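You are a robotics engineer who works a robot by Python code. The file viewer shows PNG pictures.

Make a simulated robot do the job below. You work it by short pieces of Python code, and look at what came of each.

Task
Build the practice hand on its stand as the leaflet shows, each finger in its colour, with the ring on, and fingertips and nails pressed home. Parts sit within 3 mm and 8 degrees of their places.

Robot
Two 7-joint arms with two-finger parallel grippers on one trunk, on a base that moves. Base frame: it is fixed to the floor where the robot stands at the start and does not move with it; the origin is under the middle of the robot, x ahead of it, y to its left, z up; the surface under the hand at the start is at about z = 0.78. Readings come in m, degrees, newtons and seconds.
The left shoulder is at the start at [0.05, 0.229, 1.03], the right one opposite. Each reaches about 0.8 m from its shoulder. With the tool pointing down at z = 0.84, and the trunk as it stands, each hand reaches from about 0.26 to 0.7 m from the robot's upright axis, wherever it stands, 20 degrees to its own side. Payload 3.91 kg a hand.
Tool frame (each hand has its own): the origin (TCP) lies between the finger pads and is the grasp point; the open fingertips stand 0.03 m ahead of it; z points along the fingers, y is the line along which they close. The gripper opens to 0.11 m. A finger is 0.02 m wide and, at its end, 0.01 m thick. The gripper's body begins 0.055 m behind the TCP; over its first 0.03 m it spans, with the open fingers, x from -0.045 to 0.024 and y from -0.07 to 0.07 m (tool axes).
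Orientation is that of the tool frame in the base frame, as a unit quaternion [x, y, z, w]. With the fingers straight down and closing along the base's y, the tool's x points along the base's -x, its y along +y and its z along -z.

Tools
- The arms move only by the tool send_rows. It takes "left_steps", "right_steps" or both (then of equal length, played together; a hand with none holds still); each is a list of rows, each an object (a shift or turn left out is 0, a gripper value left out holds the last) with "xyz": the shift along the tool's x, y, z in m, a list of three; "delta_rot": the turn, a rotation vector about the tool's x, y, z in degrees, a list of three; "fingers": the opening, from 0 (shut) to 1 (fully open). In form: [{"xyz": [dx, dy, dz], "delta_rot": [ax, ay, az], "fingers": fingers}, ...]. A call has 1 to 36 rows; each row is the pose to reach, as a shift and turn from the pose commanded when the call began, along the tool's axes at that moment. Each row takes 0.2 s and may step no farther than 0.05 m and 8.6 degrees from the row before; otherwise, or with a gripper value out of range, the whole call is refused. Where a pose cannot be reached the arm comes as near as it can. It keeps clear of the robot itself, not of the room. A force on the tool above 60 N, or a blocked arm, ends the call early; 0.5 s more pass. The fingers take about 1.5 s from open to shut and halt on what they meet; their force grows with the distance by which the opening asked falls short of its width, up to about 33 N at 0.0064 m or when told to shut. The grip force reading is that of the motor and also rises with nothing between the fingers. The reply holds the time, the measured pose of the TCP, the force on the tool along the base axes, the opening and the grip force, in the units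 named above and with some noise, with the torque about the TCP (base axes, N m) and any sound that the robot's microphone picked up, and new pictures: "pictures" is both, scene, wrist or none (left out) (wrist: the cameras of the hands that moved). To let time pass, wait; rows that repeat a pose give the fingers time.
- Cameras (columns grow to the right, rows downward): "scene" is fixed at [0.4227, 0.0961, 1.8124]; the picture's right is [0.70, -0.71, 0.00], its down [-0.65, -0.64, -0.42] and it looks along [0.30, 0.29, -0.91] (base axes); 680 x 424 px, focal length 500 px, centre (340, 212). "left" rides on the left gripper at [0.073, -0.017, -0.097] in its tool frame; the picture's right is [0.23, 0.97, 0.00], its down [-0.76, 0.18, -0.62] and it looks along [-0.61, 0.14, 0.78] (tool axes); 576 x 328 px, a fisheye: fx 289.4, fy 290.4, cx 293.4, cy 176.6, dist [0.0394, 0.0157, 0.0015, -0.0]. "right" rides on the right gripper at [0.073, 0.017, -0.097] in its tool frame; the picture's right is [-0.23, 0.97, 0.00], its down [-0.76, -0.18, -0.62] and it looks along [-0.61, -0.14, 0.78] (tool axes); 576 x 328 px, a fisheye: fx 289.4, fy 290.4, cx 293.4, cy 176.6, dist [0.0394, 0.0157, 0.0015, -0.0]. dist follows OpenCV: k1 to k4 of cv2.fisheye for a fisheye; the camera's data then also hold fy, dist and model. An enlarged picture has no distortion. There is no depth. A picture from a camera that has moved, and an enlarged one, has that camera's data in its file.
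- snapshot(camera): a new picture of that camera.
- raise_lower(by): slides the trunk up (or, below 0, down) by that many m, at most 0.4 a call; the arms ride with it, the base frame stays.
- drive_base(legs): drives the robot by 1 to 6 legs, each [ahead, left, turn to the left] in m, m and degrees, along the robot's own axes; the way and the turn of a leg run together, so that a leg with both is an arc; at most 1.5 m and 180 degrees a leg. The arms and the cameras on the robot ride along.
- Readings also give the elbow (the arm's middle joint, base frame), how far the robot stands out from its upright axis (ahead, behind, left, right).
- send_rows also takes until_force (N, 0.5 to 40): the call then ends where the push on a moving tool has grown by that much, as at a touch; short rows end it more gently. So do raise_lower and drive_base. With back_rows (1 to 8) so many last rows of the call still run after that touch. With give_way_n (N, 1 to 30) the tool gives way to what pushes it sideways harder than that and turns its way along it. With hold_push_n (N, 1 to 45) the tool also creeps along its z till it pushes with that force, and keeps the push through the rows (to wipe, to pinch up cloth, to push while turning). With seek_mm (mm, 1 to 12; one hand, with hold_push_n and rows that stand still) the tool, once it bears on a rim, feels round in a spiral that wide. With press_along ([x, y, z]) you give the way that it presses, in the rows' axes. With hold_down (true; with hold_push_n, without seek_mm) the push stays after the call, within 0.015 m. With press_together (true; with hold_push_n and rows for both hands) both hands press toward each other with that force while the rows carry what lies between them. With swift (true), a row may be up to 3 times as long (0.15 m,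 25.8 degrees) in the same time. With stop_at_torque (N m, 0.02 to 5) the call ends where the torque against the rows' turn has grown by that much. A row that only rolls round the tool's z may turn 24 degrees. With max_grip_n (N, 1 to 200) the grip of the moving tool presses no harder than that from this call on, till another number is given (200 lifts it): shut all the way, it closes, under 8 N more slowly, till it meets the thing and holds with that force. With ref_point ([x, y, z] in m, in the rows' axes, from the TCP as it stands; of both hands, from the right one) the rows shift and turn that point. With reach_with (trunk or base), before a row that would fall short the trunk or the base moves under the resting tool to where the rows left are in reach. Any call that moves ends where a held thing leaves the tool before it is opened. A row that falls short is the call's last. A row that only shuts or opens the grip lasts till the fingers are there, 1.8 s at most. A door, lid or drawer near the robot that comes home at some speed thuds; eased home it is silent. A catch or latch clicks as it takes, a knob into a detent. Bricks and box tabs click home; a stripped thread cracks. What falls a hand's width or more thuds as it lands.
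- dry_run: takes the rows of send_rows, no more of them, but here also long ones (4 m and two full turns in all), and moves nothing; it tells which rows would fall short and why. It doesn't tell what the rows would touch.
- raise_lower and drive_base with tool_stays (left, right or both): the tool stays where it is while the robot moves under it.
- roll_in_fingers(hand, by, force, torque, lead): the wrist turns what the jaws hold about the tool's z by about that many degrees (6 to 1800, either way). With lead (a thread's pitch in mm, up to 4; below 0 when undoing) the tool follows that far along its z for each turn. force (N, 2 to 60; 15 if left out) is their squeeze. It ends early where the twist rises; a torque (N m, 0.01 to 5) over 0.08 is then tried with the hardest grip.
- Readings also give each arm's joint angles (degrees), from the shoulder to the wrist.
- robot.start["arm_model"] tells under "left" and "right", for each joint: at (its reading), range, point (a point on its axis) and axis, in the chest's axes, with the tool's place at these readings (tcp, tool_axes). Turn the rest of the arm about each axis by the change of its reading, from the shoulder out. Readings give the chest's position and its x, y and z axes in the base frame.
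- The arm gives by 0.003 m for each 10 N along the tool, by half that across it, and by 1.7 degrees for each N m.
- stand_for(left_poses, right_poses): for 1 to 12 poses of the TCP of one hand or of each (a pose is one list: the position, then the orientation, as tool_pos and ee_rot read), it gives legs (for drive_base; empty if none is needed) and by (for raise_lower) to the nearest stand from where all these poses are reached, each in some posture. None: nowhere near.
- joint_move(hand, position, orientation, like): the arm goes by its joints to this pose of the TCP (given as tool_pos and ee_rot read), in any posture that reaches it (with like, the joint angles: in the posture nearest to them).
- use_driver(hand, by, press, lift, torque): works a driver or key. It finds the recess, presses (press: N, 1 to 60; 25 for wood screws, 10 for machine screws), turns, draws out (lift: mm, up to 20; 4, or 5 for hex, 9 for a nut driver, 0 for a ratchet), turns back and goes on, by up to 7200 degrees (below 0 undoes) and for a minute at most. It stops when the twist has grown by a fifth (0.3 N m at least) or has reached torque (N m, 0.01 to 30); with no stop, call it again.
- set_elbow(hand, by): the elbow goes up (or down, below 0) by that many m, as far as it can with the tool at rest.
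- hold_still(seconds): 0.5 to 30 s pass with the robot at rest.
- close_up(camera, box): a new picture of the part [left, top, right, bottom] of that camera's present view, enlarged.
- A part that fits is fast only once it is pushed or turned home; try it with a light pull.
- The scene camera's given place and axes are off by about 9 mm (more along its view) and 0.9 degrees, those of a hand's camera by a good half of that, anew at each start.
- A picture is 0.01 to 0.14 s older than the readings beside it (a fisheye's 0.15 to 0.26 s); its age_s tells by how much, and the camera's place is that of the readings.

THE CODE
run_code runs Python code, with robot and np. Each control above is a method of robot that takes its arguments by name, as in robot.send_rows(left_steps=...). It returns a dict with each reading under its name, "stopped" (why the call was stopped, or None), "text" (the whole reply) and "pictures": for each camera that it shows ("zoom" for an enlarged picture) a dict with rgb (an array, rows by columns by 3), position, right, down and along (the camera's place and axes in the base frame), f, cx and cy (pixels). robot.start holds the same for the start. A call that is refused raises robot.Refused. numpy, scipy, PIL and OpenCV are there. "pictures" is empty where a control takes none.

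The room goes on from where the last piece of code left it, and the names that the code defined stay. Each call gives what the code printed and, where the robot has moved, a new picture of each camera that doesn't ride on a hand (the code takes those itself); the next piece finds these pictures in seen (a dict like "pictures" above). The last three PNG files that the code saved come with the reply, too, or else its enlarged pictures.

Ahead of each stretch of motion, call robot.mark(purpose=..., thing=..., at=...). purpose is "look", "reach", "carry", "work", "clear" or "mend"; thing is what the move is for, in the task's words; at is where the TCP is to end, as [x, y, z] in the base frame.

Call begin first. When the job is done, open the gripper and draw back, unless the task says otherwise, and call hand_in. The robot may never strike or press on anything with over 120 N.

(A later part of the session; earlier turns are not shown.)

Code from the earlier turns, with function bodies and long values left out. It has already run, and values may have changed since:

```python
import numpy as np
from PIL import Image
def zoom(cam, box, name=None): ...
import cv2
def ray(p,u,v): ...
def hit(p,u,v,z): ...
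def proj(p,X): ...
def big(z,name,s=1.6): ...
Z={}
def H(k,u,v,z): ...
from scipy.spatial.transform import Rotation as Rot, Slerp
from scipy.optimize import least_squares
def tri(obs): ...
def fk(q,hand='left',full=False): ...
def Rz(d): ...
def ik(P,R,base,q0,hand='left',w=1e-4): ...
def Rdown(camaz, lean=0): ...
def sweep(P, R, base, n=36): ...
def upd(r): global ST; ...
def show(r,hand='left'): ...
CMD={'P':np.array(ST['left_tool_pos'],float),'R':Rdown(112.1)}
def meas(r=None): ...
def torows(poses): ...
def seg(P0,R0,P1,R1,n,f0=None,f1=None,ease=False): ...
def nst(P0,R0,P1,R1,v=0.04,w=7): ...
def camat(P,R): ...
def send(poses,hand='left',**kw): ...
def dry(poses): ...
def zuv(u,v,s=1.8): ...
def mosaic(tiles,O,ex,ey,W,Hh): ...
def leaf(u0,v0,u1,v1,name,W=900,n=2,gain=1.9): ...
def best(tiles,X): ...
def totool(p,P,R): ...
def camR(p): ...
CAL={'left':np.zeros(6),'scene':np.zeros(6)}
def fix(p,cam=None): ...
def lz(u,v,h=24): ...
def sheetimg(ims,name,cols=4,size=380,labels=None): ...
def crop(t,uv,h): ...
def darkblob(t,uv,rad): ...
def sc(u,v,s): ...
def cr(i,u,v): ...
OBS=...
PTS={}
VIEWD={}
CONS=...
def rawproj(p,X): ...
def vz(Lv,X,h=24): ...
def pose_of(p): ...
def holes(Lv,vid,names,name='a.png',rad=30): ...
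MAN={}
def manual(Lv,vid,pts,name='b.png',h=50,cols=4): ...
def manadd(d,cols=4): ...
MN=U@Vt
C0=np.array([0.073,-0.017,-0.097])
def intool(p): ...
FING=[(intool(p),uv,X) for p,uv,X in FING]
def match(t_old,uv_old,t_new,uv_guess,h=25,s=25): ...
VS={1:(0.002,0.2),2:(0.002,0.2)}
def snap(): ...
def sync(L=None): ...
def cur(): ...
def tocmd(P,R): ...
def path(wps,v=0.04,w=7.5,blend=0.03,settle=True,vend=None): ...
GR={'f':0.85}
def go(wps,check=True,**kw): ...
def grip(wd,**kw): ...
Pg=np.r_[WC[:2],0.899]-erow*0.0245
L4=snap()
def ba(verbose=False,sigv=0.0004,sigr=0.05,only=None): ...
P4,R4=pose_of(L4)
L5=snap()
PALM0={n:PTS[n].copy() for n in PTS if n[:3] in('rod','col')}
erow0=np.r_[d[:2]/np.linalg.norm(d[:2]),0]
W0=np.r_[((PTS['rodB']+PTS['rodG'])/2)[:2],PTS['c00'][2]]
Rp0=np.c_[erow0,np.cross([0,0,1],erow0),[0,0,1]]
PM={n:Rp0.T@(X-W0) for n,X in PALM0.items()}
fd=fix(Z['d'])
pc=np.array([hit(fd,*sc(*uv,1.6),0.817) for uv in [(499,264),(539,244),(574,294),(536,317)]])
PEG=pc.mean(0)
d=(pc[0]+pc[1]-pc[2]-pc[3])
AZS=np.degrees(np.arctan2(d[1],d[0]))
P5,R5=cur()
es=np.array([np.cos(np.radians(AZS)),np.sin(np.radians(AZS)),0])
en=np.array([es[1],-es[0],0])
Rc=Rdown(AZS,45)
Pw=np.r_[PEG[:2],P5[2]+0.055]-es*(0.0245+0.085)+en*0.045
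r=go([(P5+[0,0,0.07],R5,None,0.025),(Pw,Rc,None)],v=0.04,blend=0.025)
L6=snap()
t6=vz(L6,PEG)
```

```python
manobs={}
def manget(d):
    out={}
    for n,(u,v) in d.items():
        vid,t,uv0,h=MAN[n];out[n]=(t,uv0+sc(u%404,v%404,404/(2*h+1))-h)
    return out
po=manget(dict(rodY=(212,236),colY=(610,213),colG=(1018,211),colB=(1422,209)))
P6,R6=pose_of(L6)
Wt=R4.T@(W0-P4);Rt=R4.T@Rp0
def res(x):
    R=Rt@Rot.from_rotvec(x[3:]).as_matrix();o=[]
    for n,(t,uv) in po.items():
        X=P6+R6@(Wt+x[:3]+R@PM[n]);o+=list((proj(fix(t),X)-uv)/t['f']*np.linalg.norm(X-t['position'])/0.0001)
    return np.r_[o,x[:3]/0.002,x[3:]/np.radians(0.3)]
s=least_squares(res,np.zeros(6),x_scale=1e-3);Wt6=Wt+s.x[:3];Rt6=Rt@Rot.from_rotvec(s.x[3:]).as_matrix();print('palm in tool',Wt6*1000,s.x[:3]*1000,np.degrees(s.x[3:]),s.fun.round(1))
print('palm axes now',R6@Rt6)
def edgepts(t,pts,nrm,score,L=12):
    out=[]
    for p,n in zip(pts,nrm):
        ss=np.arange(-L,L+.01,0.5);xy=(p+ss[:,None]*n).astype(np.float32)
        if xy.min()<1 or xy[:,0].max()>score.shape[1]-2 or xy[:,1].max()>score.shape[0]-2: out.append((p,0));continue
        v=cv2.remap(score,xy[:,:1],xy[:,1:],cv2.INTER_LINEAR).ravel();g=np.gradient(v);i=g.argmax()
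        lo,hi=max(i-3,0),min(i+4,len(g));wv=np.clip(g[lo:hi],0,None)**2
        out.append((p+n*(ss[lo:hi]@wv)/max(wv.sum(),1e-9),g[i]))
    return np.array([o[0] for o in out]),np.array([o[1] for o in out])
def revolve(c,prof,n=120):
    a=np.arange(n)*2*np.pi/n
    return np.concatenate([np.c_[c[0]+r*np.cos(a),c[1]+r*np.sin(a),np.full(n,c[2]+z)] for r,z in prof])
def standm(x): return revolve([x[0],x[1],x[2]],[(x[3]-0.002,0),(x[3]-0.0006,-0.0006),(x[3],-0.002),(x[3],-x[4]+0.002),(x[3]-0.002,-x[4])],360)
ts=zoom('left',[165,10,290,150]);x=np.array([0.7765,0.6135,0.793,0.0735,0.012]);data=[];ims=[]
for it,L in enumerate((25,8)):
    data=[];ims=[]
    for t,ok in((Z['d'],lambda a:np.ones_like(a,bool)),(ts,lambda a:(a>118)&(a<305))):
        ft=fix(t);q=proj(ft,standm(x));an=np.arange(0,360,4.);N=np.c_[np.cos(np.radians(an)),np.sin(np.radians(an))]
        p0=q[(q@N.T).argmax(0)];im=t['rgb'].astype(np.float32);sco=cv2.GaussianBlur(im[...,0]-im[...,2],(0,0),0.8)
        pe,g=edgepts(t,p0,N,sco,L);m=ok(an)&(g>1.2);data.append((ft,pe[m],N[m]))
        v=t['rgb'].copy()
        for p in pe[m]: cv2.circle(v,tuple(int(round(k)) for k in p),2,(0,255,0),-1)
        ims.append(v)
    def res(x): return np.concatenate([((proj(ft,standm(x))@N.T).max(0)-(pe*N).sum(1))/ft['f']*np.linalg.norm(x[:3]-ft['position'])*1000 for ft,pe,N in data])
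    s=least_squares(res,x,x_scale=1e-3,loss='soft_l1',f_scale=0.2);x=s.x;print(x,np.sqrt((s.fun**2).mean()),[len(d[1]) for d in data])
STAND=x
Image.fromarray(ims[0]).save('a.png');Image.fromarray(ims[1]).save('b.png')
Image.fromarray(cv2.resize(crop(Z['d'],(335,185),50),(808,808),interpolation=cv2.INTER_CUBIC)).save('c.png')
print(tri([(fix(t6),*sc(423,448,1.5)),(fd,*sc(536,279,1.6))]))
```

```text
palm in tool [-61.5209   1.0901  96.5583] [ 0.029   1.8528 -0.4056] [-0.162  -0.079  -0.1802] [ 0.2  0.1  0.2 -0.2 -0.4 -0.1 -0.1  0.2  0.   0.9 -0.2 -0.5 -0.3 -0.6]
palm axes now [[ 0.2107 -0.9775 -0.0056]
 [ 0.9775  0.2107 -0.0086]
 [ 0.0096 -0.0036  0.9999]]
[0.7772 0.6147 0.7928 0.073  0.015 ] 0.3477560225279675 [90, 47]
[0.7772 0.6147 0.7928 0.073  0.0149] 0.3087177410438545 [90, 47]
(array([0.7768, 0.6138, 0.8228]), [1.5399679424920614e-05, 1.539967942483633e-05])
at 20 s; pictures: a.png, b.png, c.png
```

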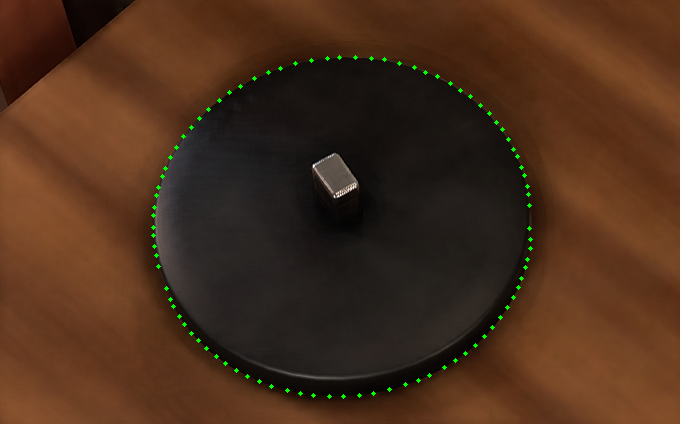

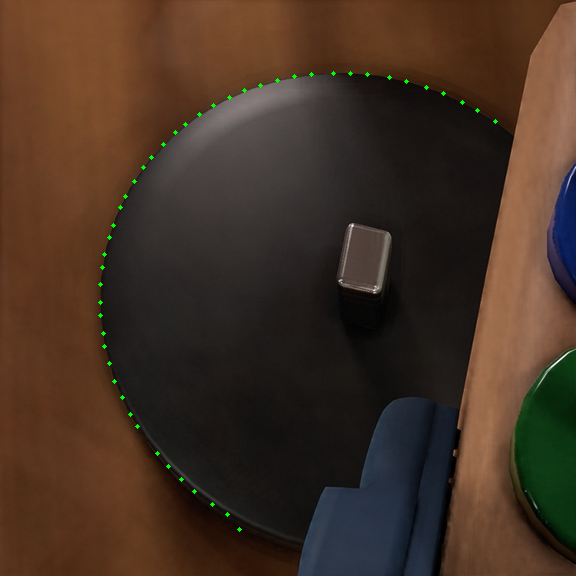

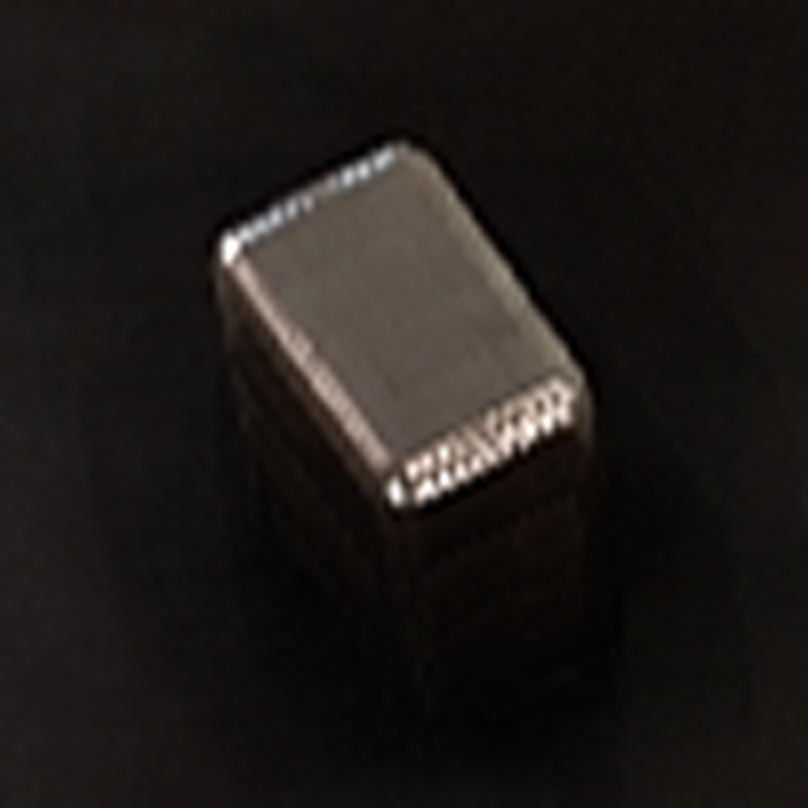

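```python
pc=np.array([hit(fix(t6),*sc(*uv,1.5),0.822) for uv in [(382,347),(503,378),(466,555),(346,529)]]);d=pc[0]+pc[1]-pc[2]-pc[3];print(pc.mean(0),np.degrees(np.arctan2(d[1],d[0])),np.linalg.norm(d)/2,np.linalg.norm(pc[0]-pc[1]))
d2=pc[0]+pc[3]-pc[1]-pc[2];print(np.degrees(np.arctan2(d2[1],d2[0]))-90)
AZS=(np.degrees(np.arctan2(d[1],d[0]))+AZS)/2;print(AZS)
PEG=np.array([0.777,0.6144,0.822])
sync(L6)
def palm_target(z):
    R=Rz(AZS)@Rt6.T
    return np.r_[PEG[:2],z]-R@Wt6,R
Ph,Rh=palm_target(0.829);print(Ph)
robot.mark(purpose='carry',thing='palm',at=palm_target(0.793)[0].tolist())
r=go([(Ph+[0,0,0.004],Rh,None)],v=0.03)
L7=snap();P7,R7=pose_of(L7);print((P7+R7@Wt6-PEG)*1000,np.degrees(Rot.from_matrix(R7@Rh.T).as_rotvec()),(P7-meas()[0])*1000,r['left_joint angles'])
big(L7,'a.png',2);s7=zoom('scene',[225,100,338,192],'b.png')
```

```text
[0.7769 0.614  0.822 ] 77.45417240326928 0.015389512022626353 0.009655177737931118
77.83609822818619
77.62546671576388
[0.7713 0.5912 0.941 ]
stop None t 22.0 pos [0.7735 0.5929 0.9462] F [-0.6, 0.2, -2.7] M [-0.05, 0.0, -0.01] w 0.0319 g 33.2
[ 0.8176  1.9367 11.3661] [ 0.0509 -0.0861  0.1678] [-1.4538  0.1537 -0.878 ] [23.7, 134.8, -94.5, 97.0, 85.5, -50.7, -56.5]
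at 22 s; pictures: scene, a.png, b.png
```

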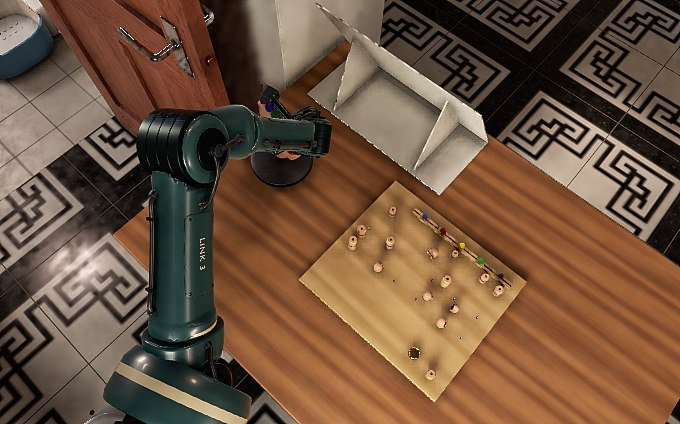

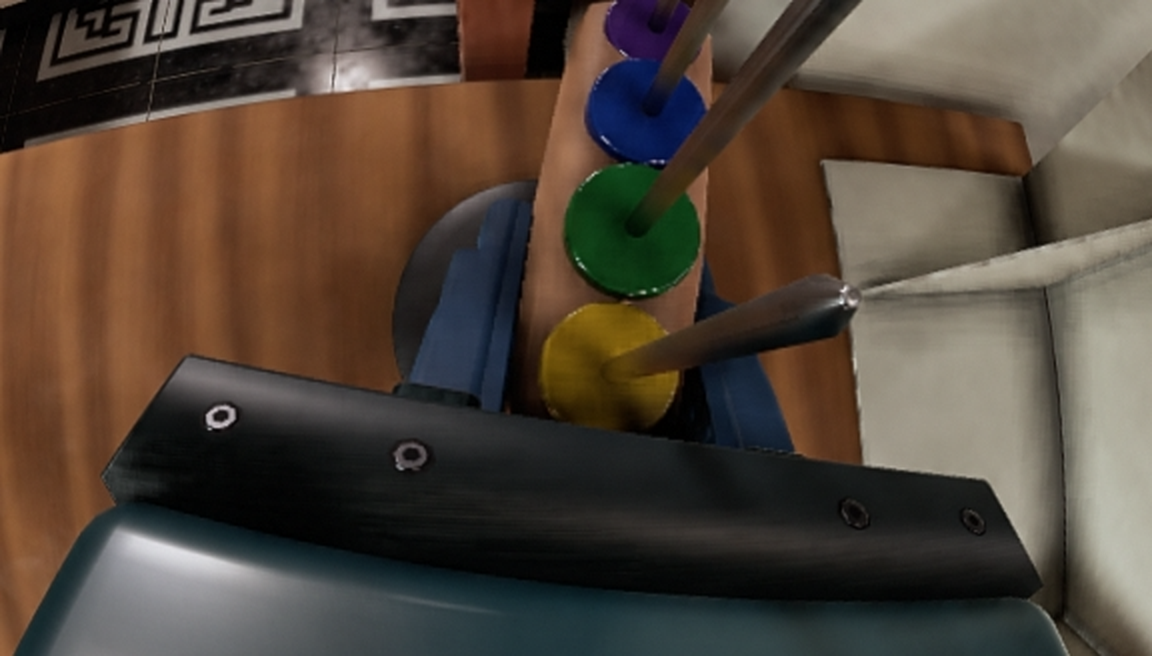

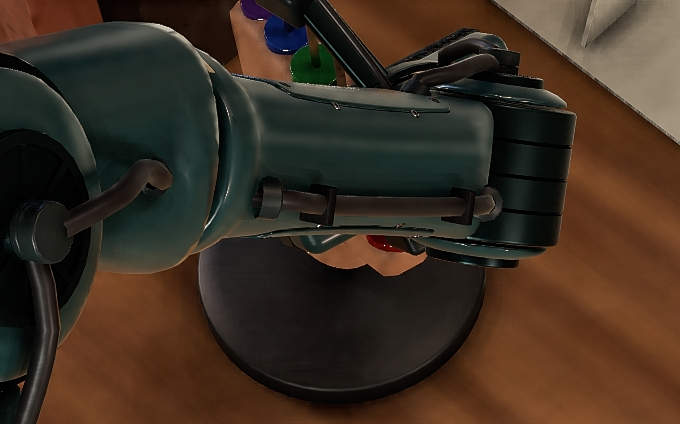

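```python
def rimfit(t,ok,x0,free=(0,1)):
    x=x0.copy();ft=fix(t)
    for L in (15,6):
        q=proj(ft,standm(x));an=np.arange(0,360,2.);N=np.c_[np.cos(np.radians(an)),np.sin(np.radians(an))]
        p0=q[(q@N.T).argmax(0)];im=t['rgb'].astype(np.float32);sco=cv2.GaussianBlur(im[...,0]-im[...,2],(0,0),0.8)
        pe,g=edgepts(t,p0,N,sco,L);m=ok(an,p0)&(g>1.2);pe=pe[m];N=N[m]
        def res(y):
            xx=x.copy();xx[list(free)]=y;return ((proj(ft,standm(xx))@N.T).max(0)-(pe*N).sum(1))/ft['f']*np.linalg.norm(x[:3]-ft['position'])*1000
        s=least_squares(res,x[list(free)],x_scale=1e-3,loss='soft_l1',f_scale=0.1);x[list(free)]=s.x
    v=t['rgb'].copy()
    for p in pe: cv2.circle(v,tuple(int(round(k)) for k in p),2,(0,255,0),-1)
    return x,np.median(np.abs(s.fun)),v
t7=zoom('left',[185,80,275,190])
x,e,v=rimfit(t7,lambda a,p:(a>172)&(a<262),STAND);print(x-STAND,e);Image.fromarray(v).save('a.png')
x2,e,v=rimfit(ts,lambda a,p:(a>172)&(a<262),STAND);print(x2-STAND,e)
s7=zoom('scene',[235,85,348,155]);fs=fix(s7);im=cv2.resize(s7['rgb'],None,fx=2,fy=2,interpolation=cv2.INTER_CUBIC)
for n in PM:
    if n.startswith('col'):
        c_=P7+R7@(Wt6+Rt6@PM[n])
        for p in proj(fs,revolve(c_,[(0.0118,0)],16)): cv2.circle(im,tuple(int(round(k*2+.5)) for k in p),1,(255,255,255),-1)
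        cv2.drawMarker(im,tuple(int(round(k*2+.5)) for k in proj(fs,c_)),(255,255,255),0,8)
Image.fromarray(im).save('b.png')
```

```text
[ 0.0002 -0.0001  0.      0.      0.    ] 0.045640341621907325
[-0.0002 -0.0001  0.      0.      0.    ] 0.03947469089895537
at 22 s; pictures: a.png, b.png
```

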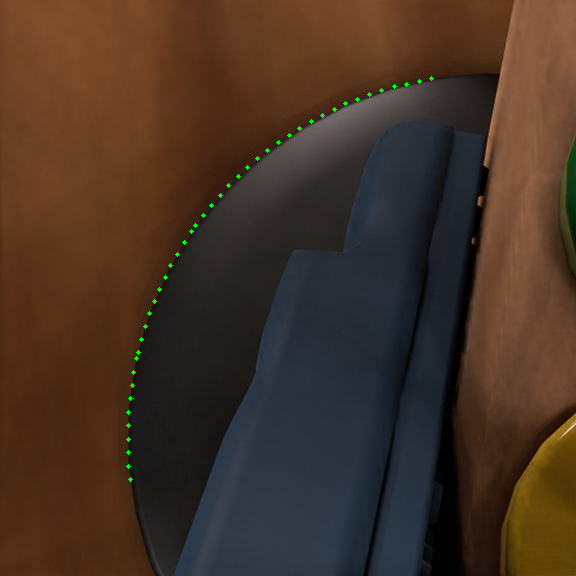

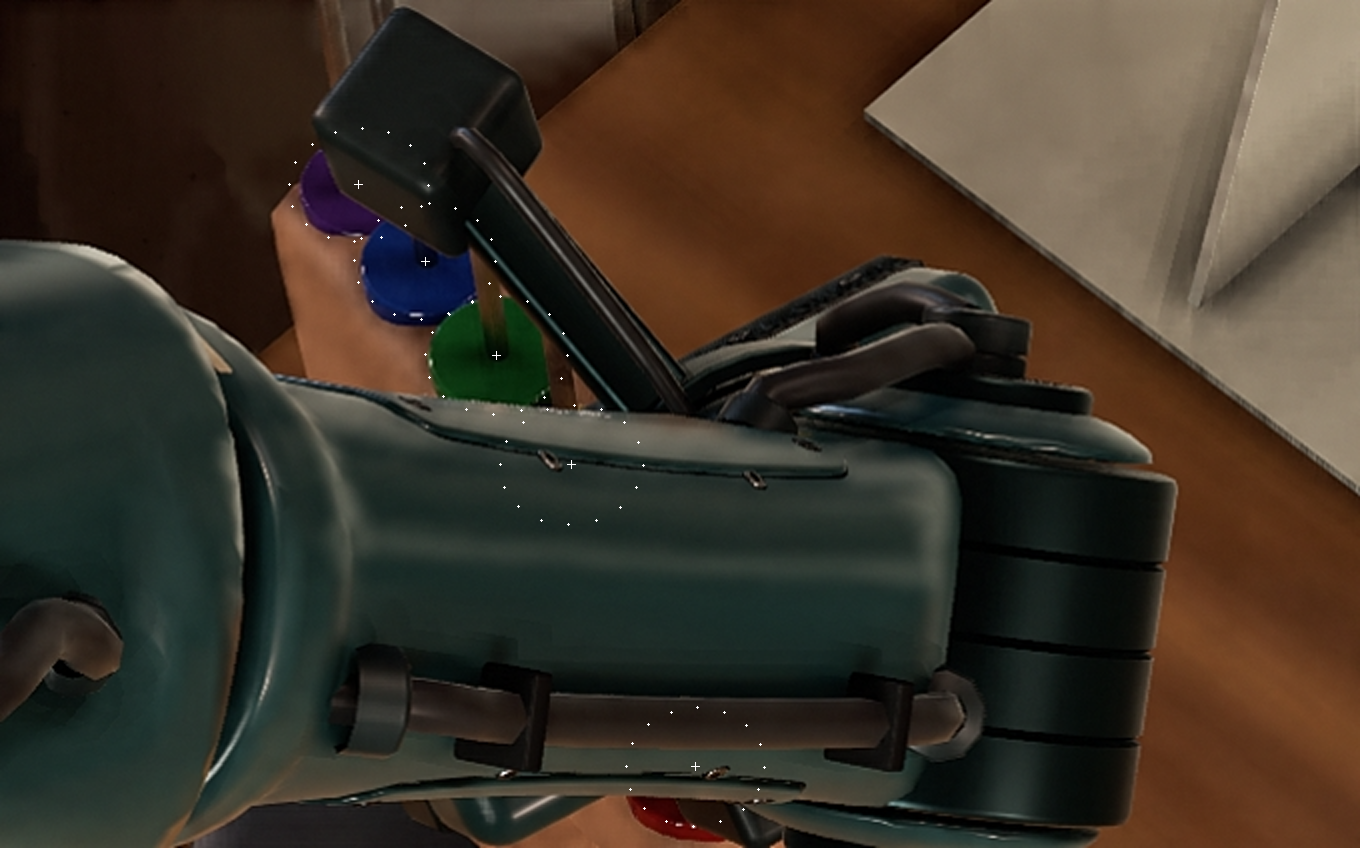

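```python
sync(L7);PEG=PEG+[0.0002,0,0]
Ph,Rh=palm_target(0.8255)
r=go([(Ph,Rh,None)],v=0.01,settle=False)
L=snap();P,R=pose_of(L);e=(P+R@Wt6-np.r_[PEG[:2],0.8255]);print(e*1000)
if np.linalg.norm(e[:2])<0.0012:
    sync(L)
    Pd,_=palm_target(0.7905)
    r=go([(Ph-[0,0,0.002],Rh,None,0.004),(Pd,Rh,None,0.005)],until_force=8,settle=False)
    L=snap();P,R=pose_of(L);print((P+R@Wt6-np.r_[PEG[:2],0.7928])*1000);print(r['text'][:300]);big(L,'a.png',2)
```

```text
stop None t 22.7 pos [0.7729 0.5905 0.9372] F [-1.0, -0.5, -0.9] M [-0.03, 0.0, 0.0] w 0.0319 g 32.8
[-0.5348 -0.6225 -0.7026]
stop stopped in row 8 (left hand): the force on the tool changed by as much as was asked; the commanded pose now lies on the row's line, as far along as the tool got t 25.1 pos [0.7737 0.592  0.9085] F [-1.2, 1.9, -1.9] M [0.1, -0.16, -0.01] w 0.0319 g 34.0
[0.5496 0.9294 2.2616]
time_s: 25.1
left_tool_pos: [0.7737, 0.592, 0.9085]
left_ee_rot: [0.719, 0.582, 0.294, -0.239]
left_contact_force: [-1.2, 1.9, -1.9]
left_moment: [0.1, -0.16, -0.01]
left_gripper_width: 0.0319
left_finger_force: 34.0
left_joint angles: [23.6, 129.6, -97.0, 96.0, 81.9, -48.5, -50.5]
left_elbow: [0.55
at 25 s; pictures: scene, a.png
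```

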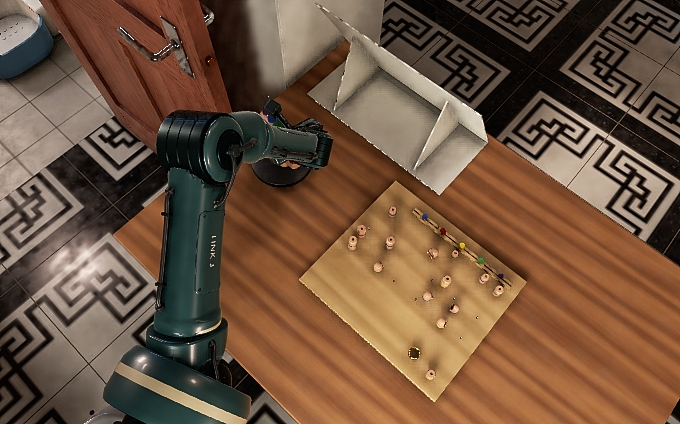

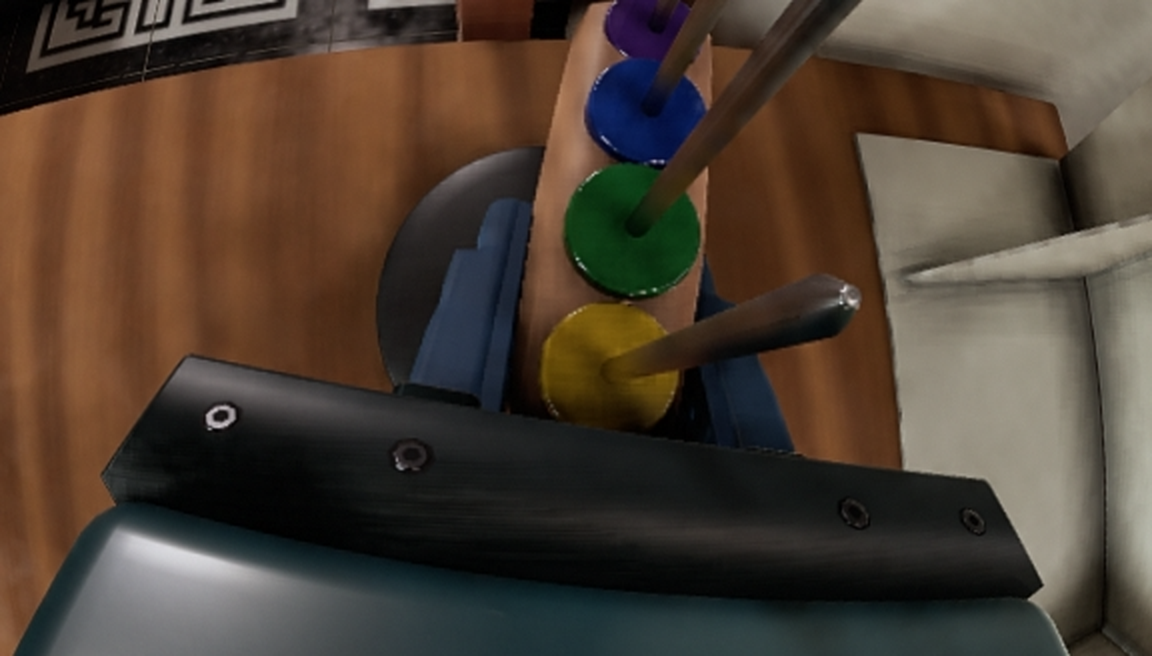

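```python
sync(L);P,R=cur()
robot.mark(purpose='work',thing='palm',at=(P-[0,0,0.002]).tolist())
r=go([(P-[0,0,0.005],R,None,0.0015)],settle=False)
L=snap();P,R=pose_of(L);print((P+R@Wt6-np.r_[PEG[:2],0.7928])*1000)
manual(L,8,{n:P+R@(Wt6+Rt6@PM[n]) for n in ['rodY','colY','colG','colB']},'c.png',h=201)
t7=zoom('left',[175,65,275,190])
x,e,v=rimfit(t7,lambda a,p:(a>172)&(a<262),STAND);print(x-STAND,e)
s7=zoom('scene',[225,122,338,192],'b.png')
```

```text
stop None t 26.2 pos [0.7737 0.5919 0.9085] F [-2.3, 4.2, 9.5] M [-0.1, -0.04, -0.09] w 0.0319 g 33.0
[0.5605 0.9998 2.1736]
[-0.0001 -0.0006  0.      0.      0.    ] 0.060177569800732446
at 26 s; pictures: scene, c.png, b.png
```

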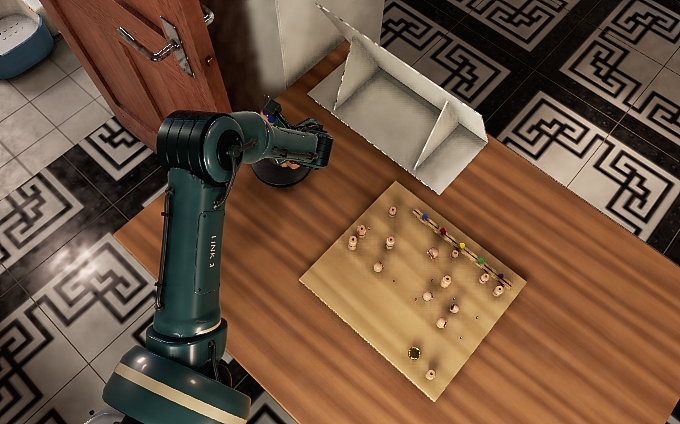

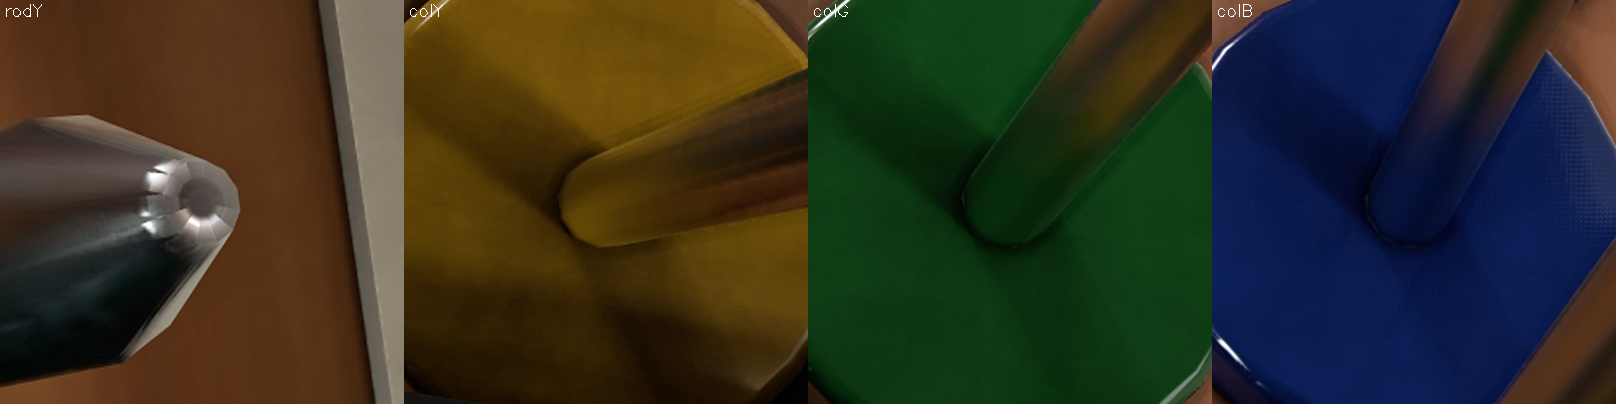

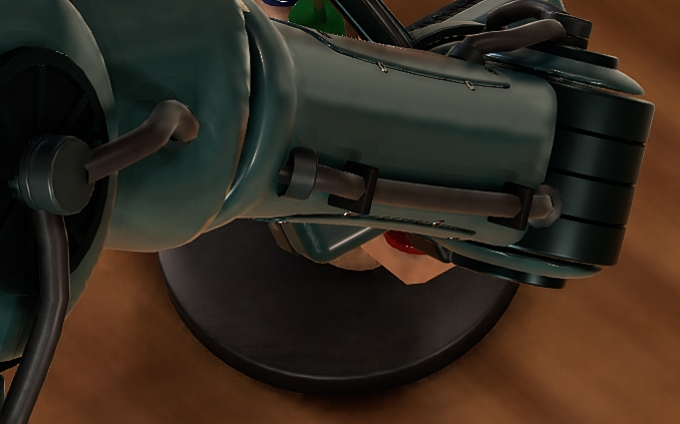

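```python
PALMW=P+R@Wt6;PALMR=R@Rt6
Pc=CMD['P']+[0,0,0.0045]
Pret=P-R[:,2]*0.10
robot.mark(purpose='clear',thing='palm',at=Pret.tolist())
r=send([(Pc,CMD['R'],None),(Pc,CMD['R'],0.058/0.11)]);GR['f']=0.058/0.11;show(r)
if r['left_gripper_width']>0.045:
    L=sync();P,R=cur()
    r=go([(P-R[:,2]*0.10,R,0.058)],v=0.03)
    L9=snap();big(L9,'a.png',2)
    pred={n:PALMW+PALMR@PM[n] for n in PM}
    manual(L9,9,{'s'+n:pred[n] for n in ['rodR','rodY','colR','colY','colG','colB']},'b.png',h=100,cols=3)
```

```text
stop None t 27.1 pos [0.7741 0.5907 0.9077] F [0.4, 0.7, 0.2] M [0.01, 0.02, -0.01] w 0.0577 g 0.0
stop None t 28.7 pos [0.761  0.5237 0.9799] F [1.2, 0.7, 0.5] M [-0.01, -0.01, 0.01] w 0.0577 g 0.1
at 29 s; pictures: scene, a.png, b.png
```

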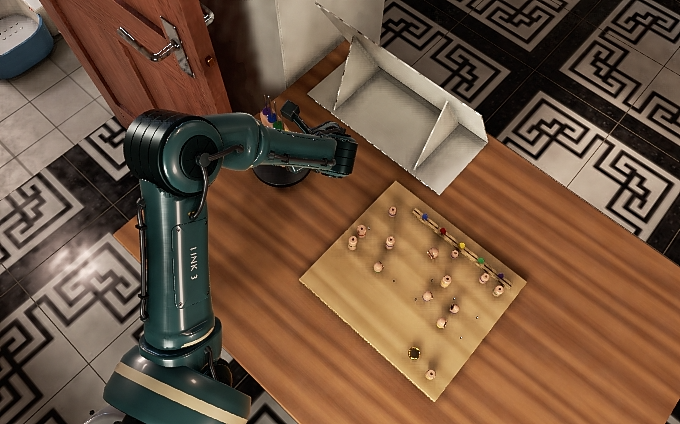

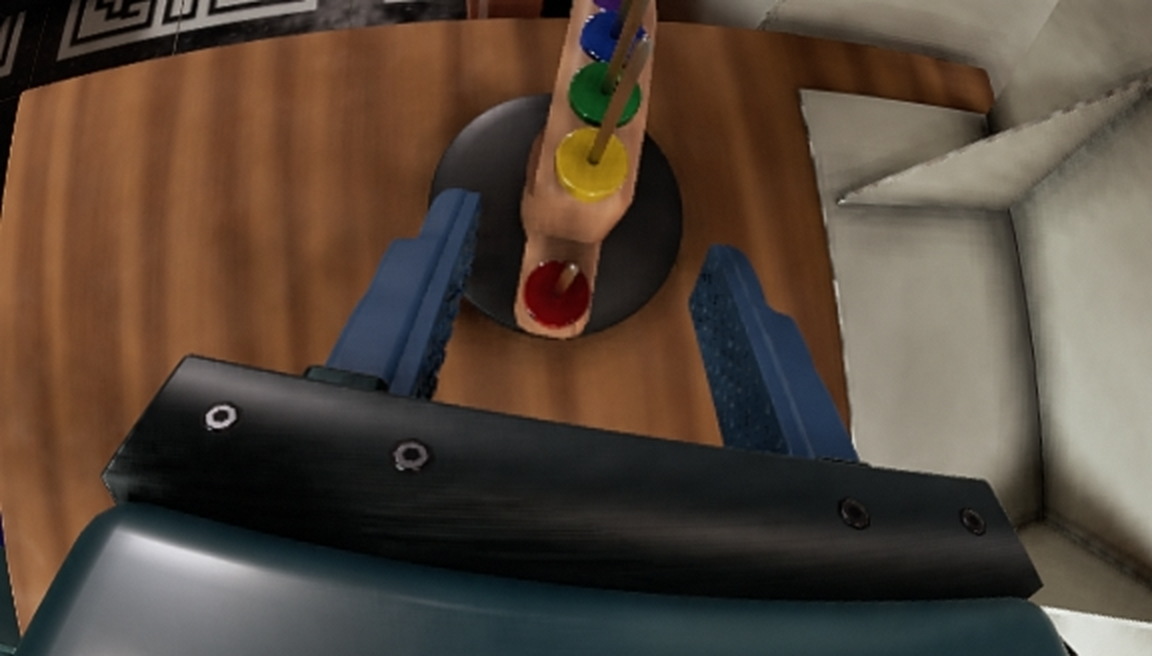

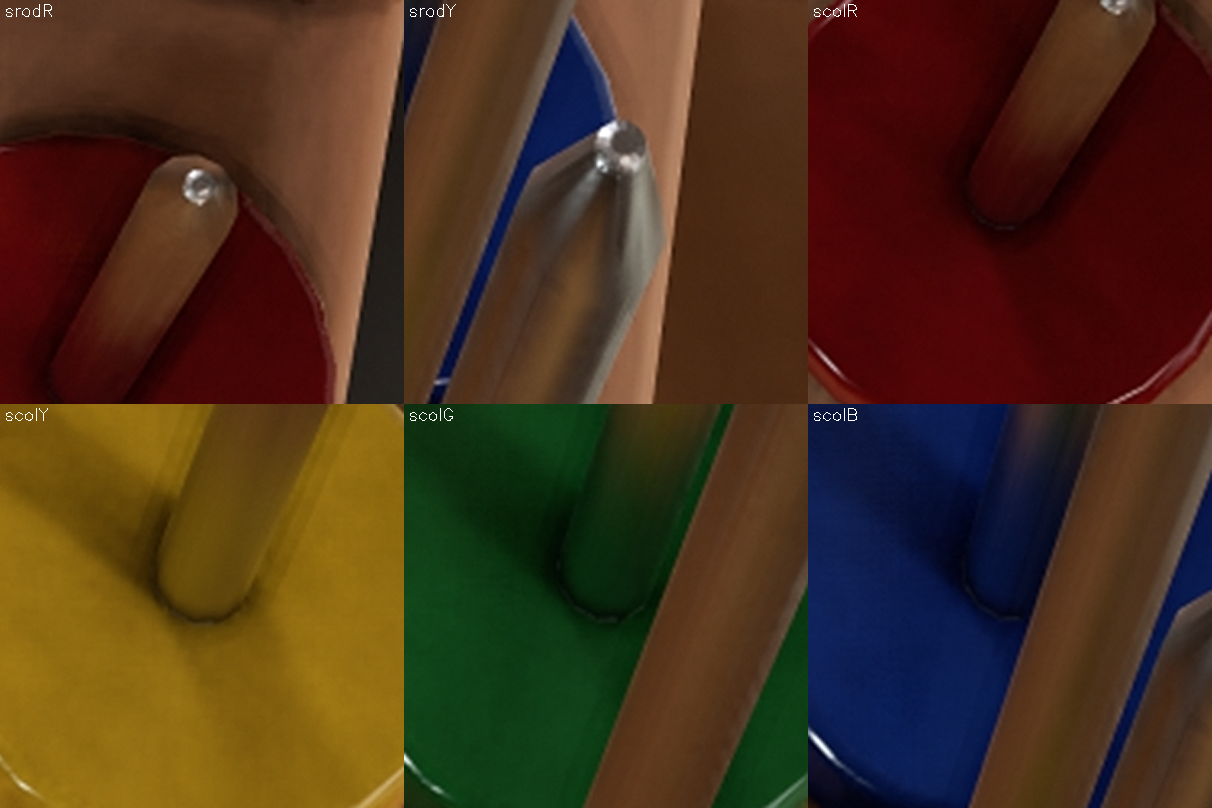

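```python
manadd(dict(srodR=(200,187),srodY=(623,142),scolR=(1007,190),scolY=(205,576),scolG=(610,573),scolB=(1015,574)))
for k in 'PBGYR': CONS.append(('xy','srod'+k,'scol'+k))
VID=[10]
def newview(L=None):
    L=sync(L);VID[0]+=1;return L,VID[0]
def hole_obs(L,X,h=30,rad=45):
    t=vz(L,X,h);uv0=proj(fix(t),X);uv,e=darkblob(t,uv0,rad)
    im=t['rgb'].copy();cv2.ellipse(im,e,(0,255,0),1);cv2.drawMarker(im,tuple(int(x) for x in uv0),(255,255,255),0,10)
    return t,uv,e,im
X=PTS['red1'];Rk=Rdown(45)
Hv=np.r_[X[:2],X[2]+0.045]
robot.mark(purpose='reach',thing='red thumb segment',at=(X+[0,0,0.016]).tolist())
r=go([(Hv+[0,0,0.035],Rk,0.036),(Hv,Rk,0.036,0.02)],blend=0.02)
L,vid=newview();print((pose_of(L)[0]-Hv)*1000,r['left_joint angles']);big(L,'a.png',2)
t,uv,e,im=hole_obs(L,X);Image.fromarray(im).save('b.png');print(hit(fix(t),*uv,X[2])-X)
OBS.append(('red1','left',vid,t,uv))
sS=zoom('scene',[215,75,328,170]);big(sS,'c.png',2)
```

```text
stop None t 31.2 pos [0.7697 0.3531 0.862 ] F [0.6, 0.1, 0.0] M [-0.01, 0.01, -0.01] w 0.0362 g 0.2
[-2.1571  1.2036 -0.9187] [43.5, 123.7, -84.6, 99.0, 112.4, -53.7, -98.0]
[-0.0004 -0.001   0.    ]
at 31 s; pictures: scene, a.png, b.png, c.png
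```

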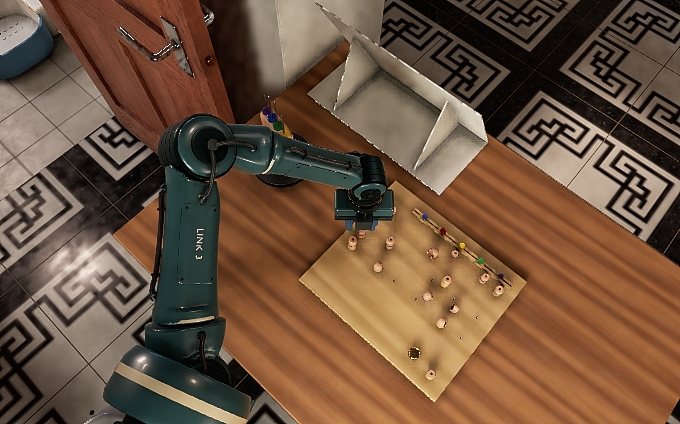

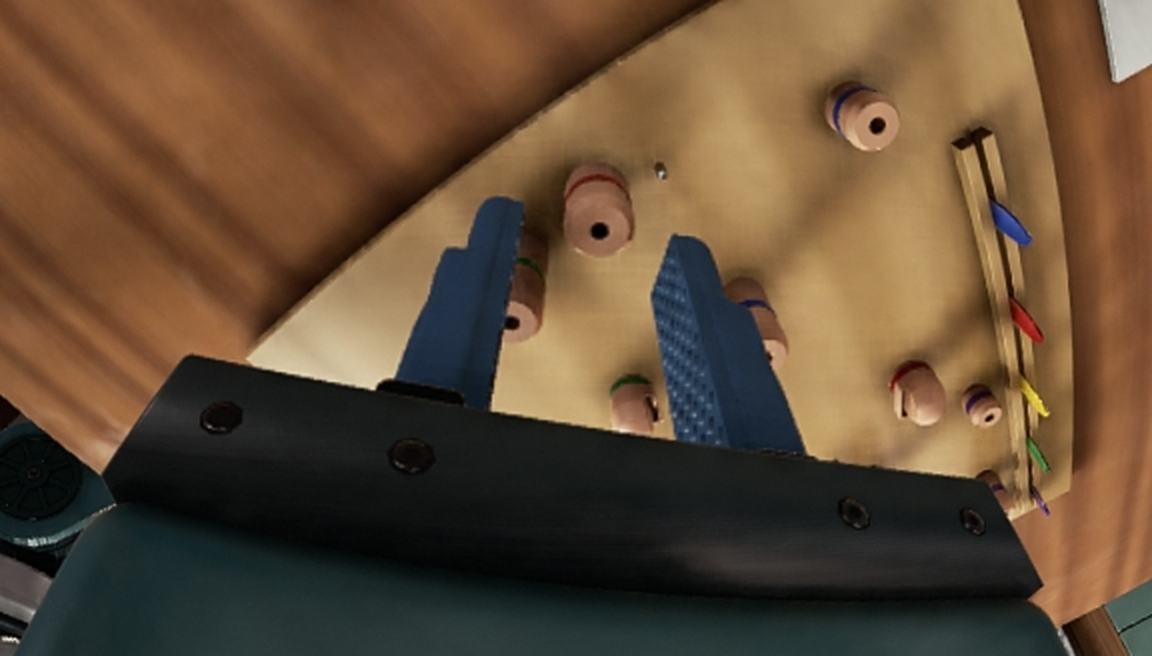

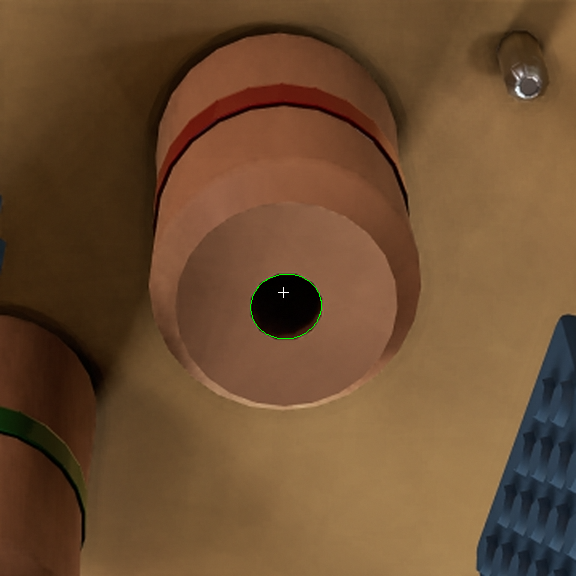

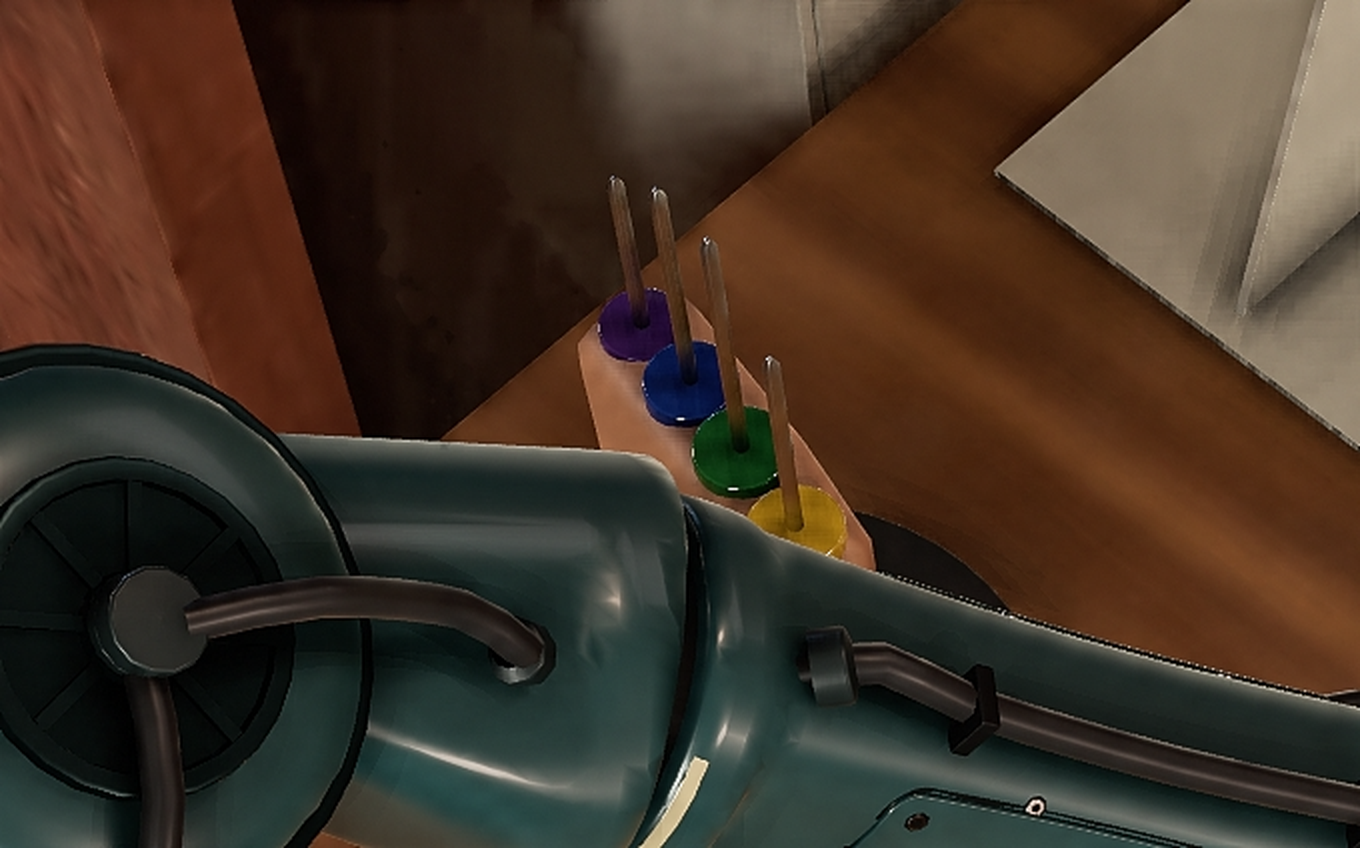

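```python
for n,uv in dict(srodP=(615,179),srodB=(657,190),srodG=(708,240),srodY=(771,359),scolP=(641,321),scolB=(688,378),scolG=(738,445),scolY=(795,524)).items(): OBS.append((n,'scene',0,sS,sc(*uv,2)))
for n in ['srodY','scolY','scolG','scolB']: PTS[n]=pred[n[1:]].copy()
holes(L,vid,['blueS','purpleS'],rad=35)
ba(only=['red1','greenL','blueL','blueS','purpleS','yellowL','c00','srodY','scolY','scolG','scolB'])
def palmfit(obs,W,Rm,tilt=0.3):
    def res(x):
        R=Rot.from_rotvec(x[3:]).as_matrix()@Rm;o=[]
        for n,cam,vi,t,uv in obs:
            X=W+x[:3]+R@PM[n[1:]];o+=list((proj(fix(t),X)-uv)/t['f']*np.linalg.norm(X-t['position'])/(0.0002 if cam=='left' else 0.0005))
        return np.r_[o,x[:3]/0.003,x[3:5]/np.radians(tilt),x[5]/np.radians(2)]
    s=least_squares(res,np.zeros(6),x_scale=1e-3);return W+s.x[:3],Rot.from_rotvec(s.x[3:]).as_matrix()@Rm,s.fun
W_,R_,f_=palmfit([o for o in OBS if o[0][:4] in('srod','scol')],PALMW,Rz(77.6));print(W_,PALMW,Rot.from_matrix(R_).as_euler('xyz',degrees=True),np.abs(f_).max())
print(hit(fix(t),*uv_ if False else OBS[[i for i,o in enumerate(OBS) if o[0]=='red1'][-1]][4],PTS['red1'][2]))
```

```text
left [-2.24  6.28 -0.4 ] [0.03 0.34 0.22] sd [0.31 0.62 0.68] [0.11 0.07 0.11] scene [  1.2 -10.1  12.6] [-0.02  0.76 -0.56] fing [0.0282 0.0098]
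rms mm 0.107 worst [('rk2', 1, [-0.46, -0.22]), ('colB', 0, [-0.01, -0.4]), ('rk1', 1, [0.39, 0.17]), ('scolG', 0, [0.16, 0.3])]
{2: [-0.03, -0.71, -0.18, 0.16, 0.02, 0.06], 3: [-0.06, 0.22, -0.01, -0.03, -0.01, 0.08], 4: [-0.23, -0.07, 0.31, 0.0, 0.01, -0.14], 9: [0.13, 0.08, 0.01, 0.01, -0.01, 0.0], 11: [-0.0, 0.08, -0.46, 0.0, 0.01, 0.01]}
blueL [0.7933 0.2882 0.8251] [0.4 0.5 0.8]
blueS [0.8542 0.3355 0.8099] [0.4 0.5 0.7]
c00 [0.6038 0.3719 0.7866] [0.4 0.6 0.9]
greenL [0.7354 0.3439 0.829 ] [0.4 0.6 0.9]
purpleS [0.8752 0.1742 0.8039] [0.5 0.6 0.8]
red1 [0.7696 0.3507 0.8189] [0.4 0.5 0.7]
scolB [0.7797 0.6276 0.9347] [0.8 1.5 2.1]
scolG [0.7749 0.6045 0.9357] [0.9 1.6 2.7]
scolY [0.7686 0.578  0.9389] [0.6 1.  1.9]
srodY [0.7685 0.5779 1.0028] [0.6 1.  1.4]
yellowL [0.8125 0.149  0.8225] [0.6 0.6 1.5]
[0.7767 0.6145 0.7979] [0.7778 0.6154 0.795 ] [-0.0354 -0.0876 77.8715] 1.2648265556955962
[0.7696 0.3506 0.8189]
at 31 s; pictures: a.png
```

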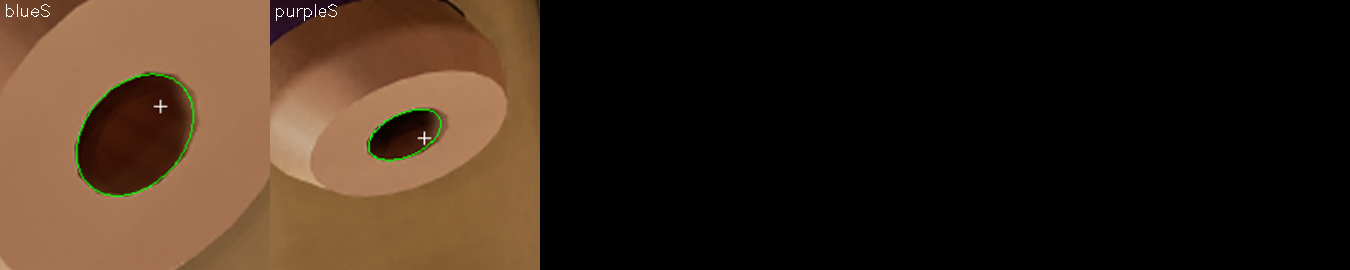

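```python
PALMW,PALMR=W_,R_
FT=0.029
def err(Pt,Rt=None,L=None):
    L=L or snap();P,R=pose_of(L);e=(P-Pt)*1000
    print('err mm',e.round(2),'in tool',(R.T@e).round(2),'' if Rt is None else np.degrees(Rot.from_matrix(R@Rt.T).as_rotvec()).round(2));return L,e
X=PTS['red1'];Pk=np.r_[X[:2],X[2]-0.014+FT]
r=go([(Pk+[0,0,0.012],Rk,0.034,0.012),(Pk,Rk,0.032,0.012)],blend=0.004,settle=False)
L,e=err(Pk,Rk)
if abs((Rk.T@e)[1])<1.2 and abs((Rk.T@e)[0])<2.5:
    r=grip(0.0);L=snap();P,R=pose_of(L);print(R.T@(X-P)*1000)
    t,uv,e,im=hole_obs(L,X);Image.fromarray(im).save('b.png');print(hit(fix(t),*uv,X[2])-X);big(L,'a.png',2)
```

```text
stop None t 32.5 pos [0.7706 0.3509 0.8345] F [0.6, -0.2, -0.3] M [0.01, 0.02, 0.02] w 0.0329 g 0.1
err mm [-0.26 -0.27  0.35] in tool [-0.38  0.   -0.35] [-0.16  0.26 -0.19]
stop None t 33.2 pos [0.7706 0.3509 0.8345] F [0.3, 0.5, 0.8] M [-0.02, 0.01, -0.02] w 0.019 g 33.1
[ 1.6535  0.7049 16.2259]
[-0.0024 -0.0022  0.    ]
at 33 s; pictures: scene, b.png, a.png
```

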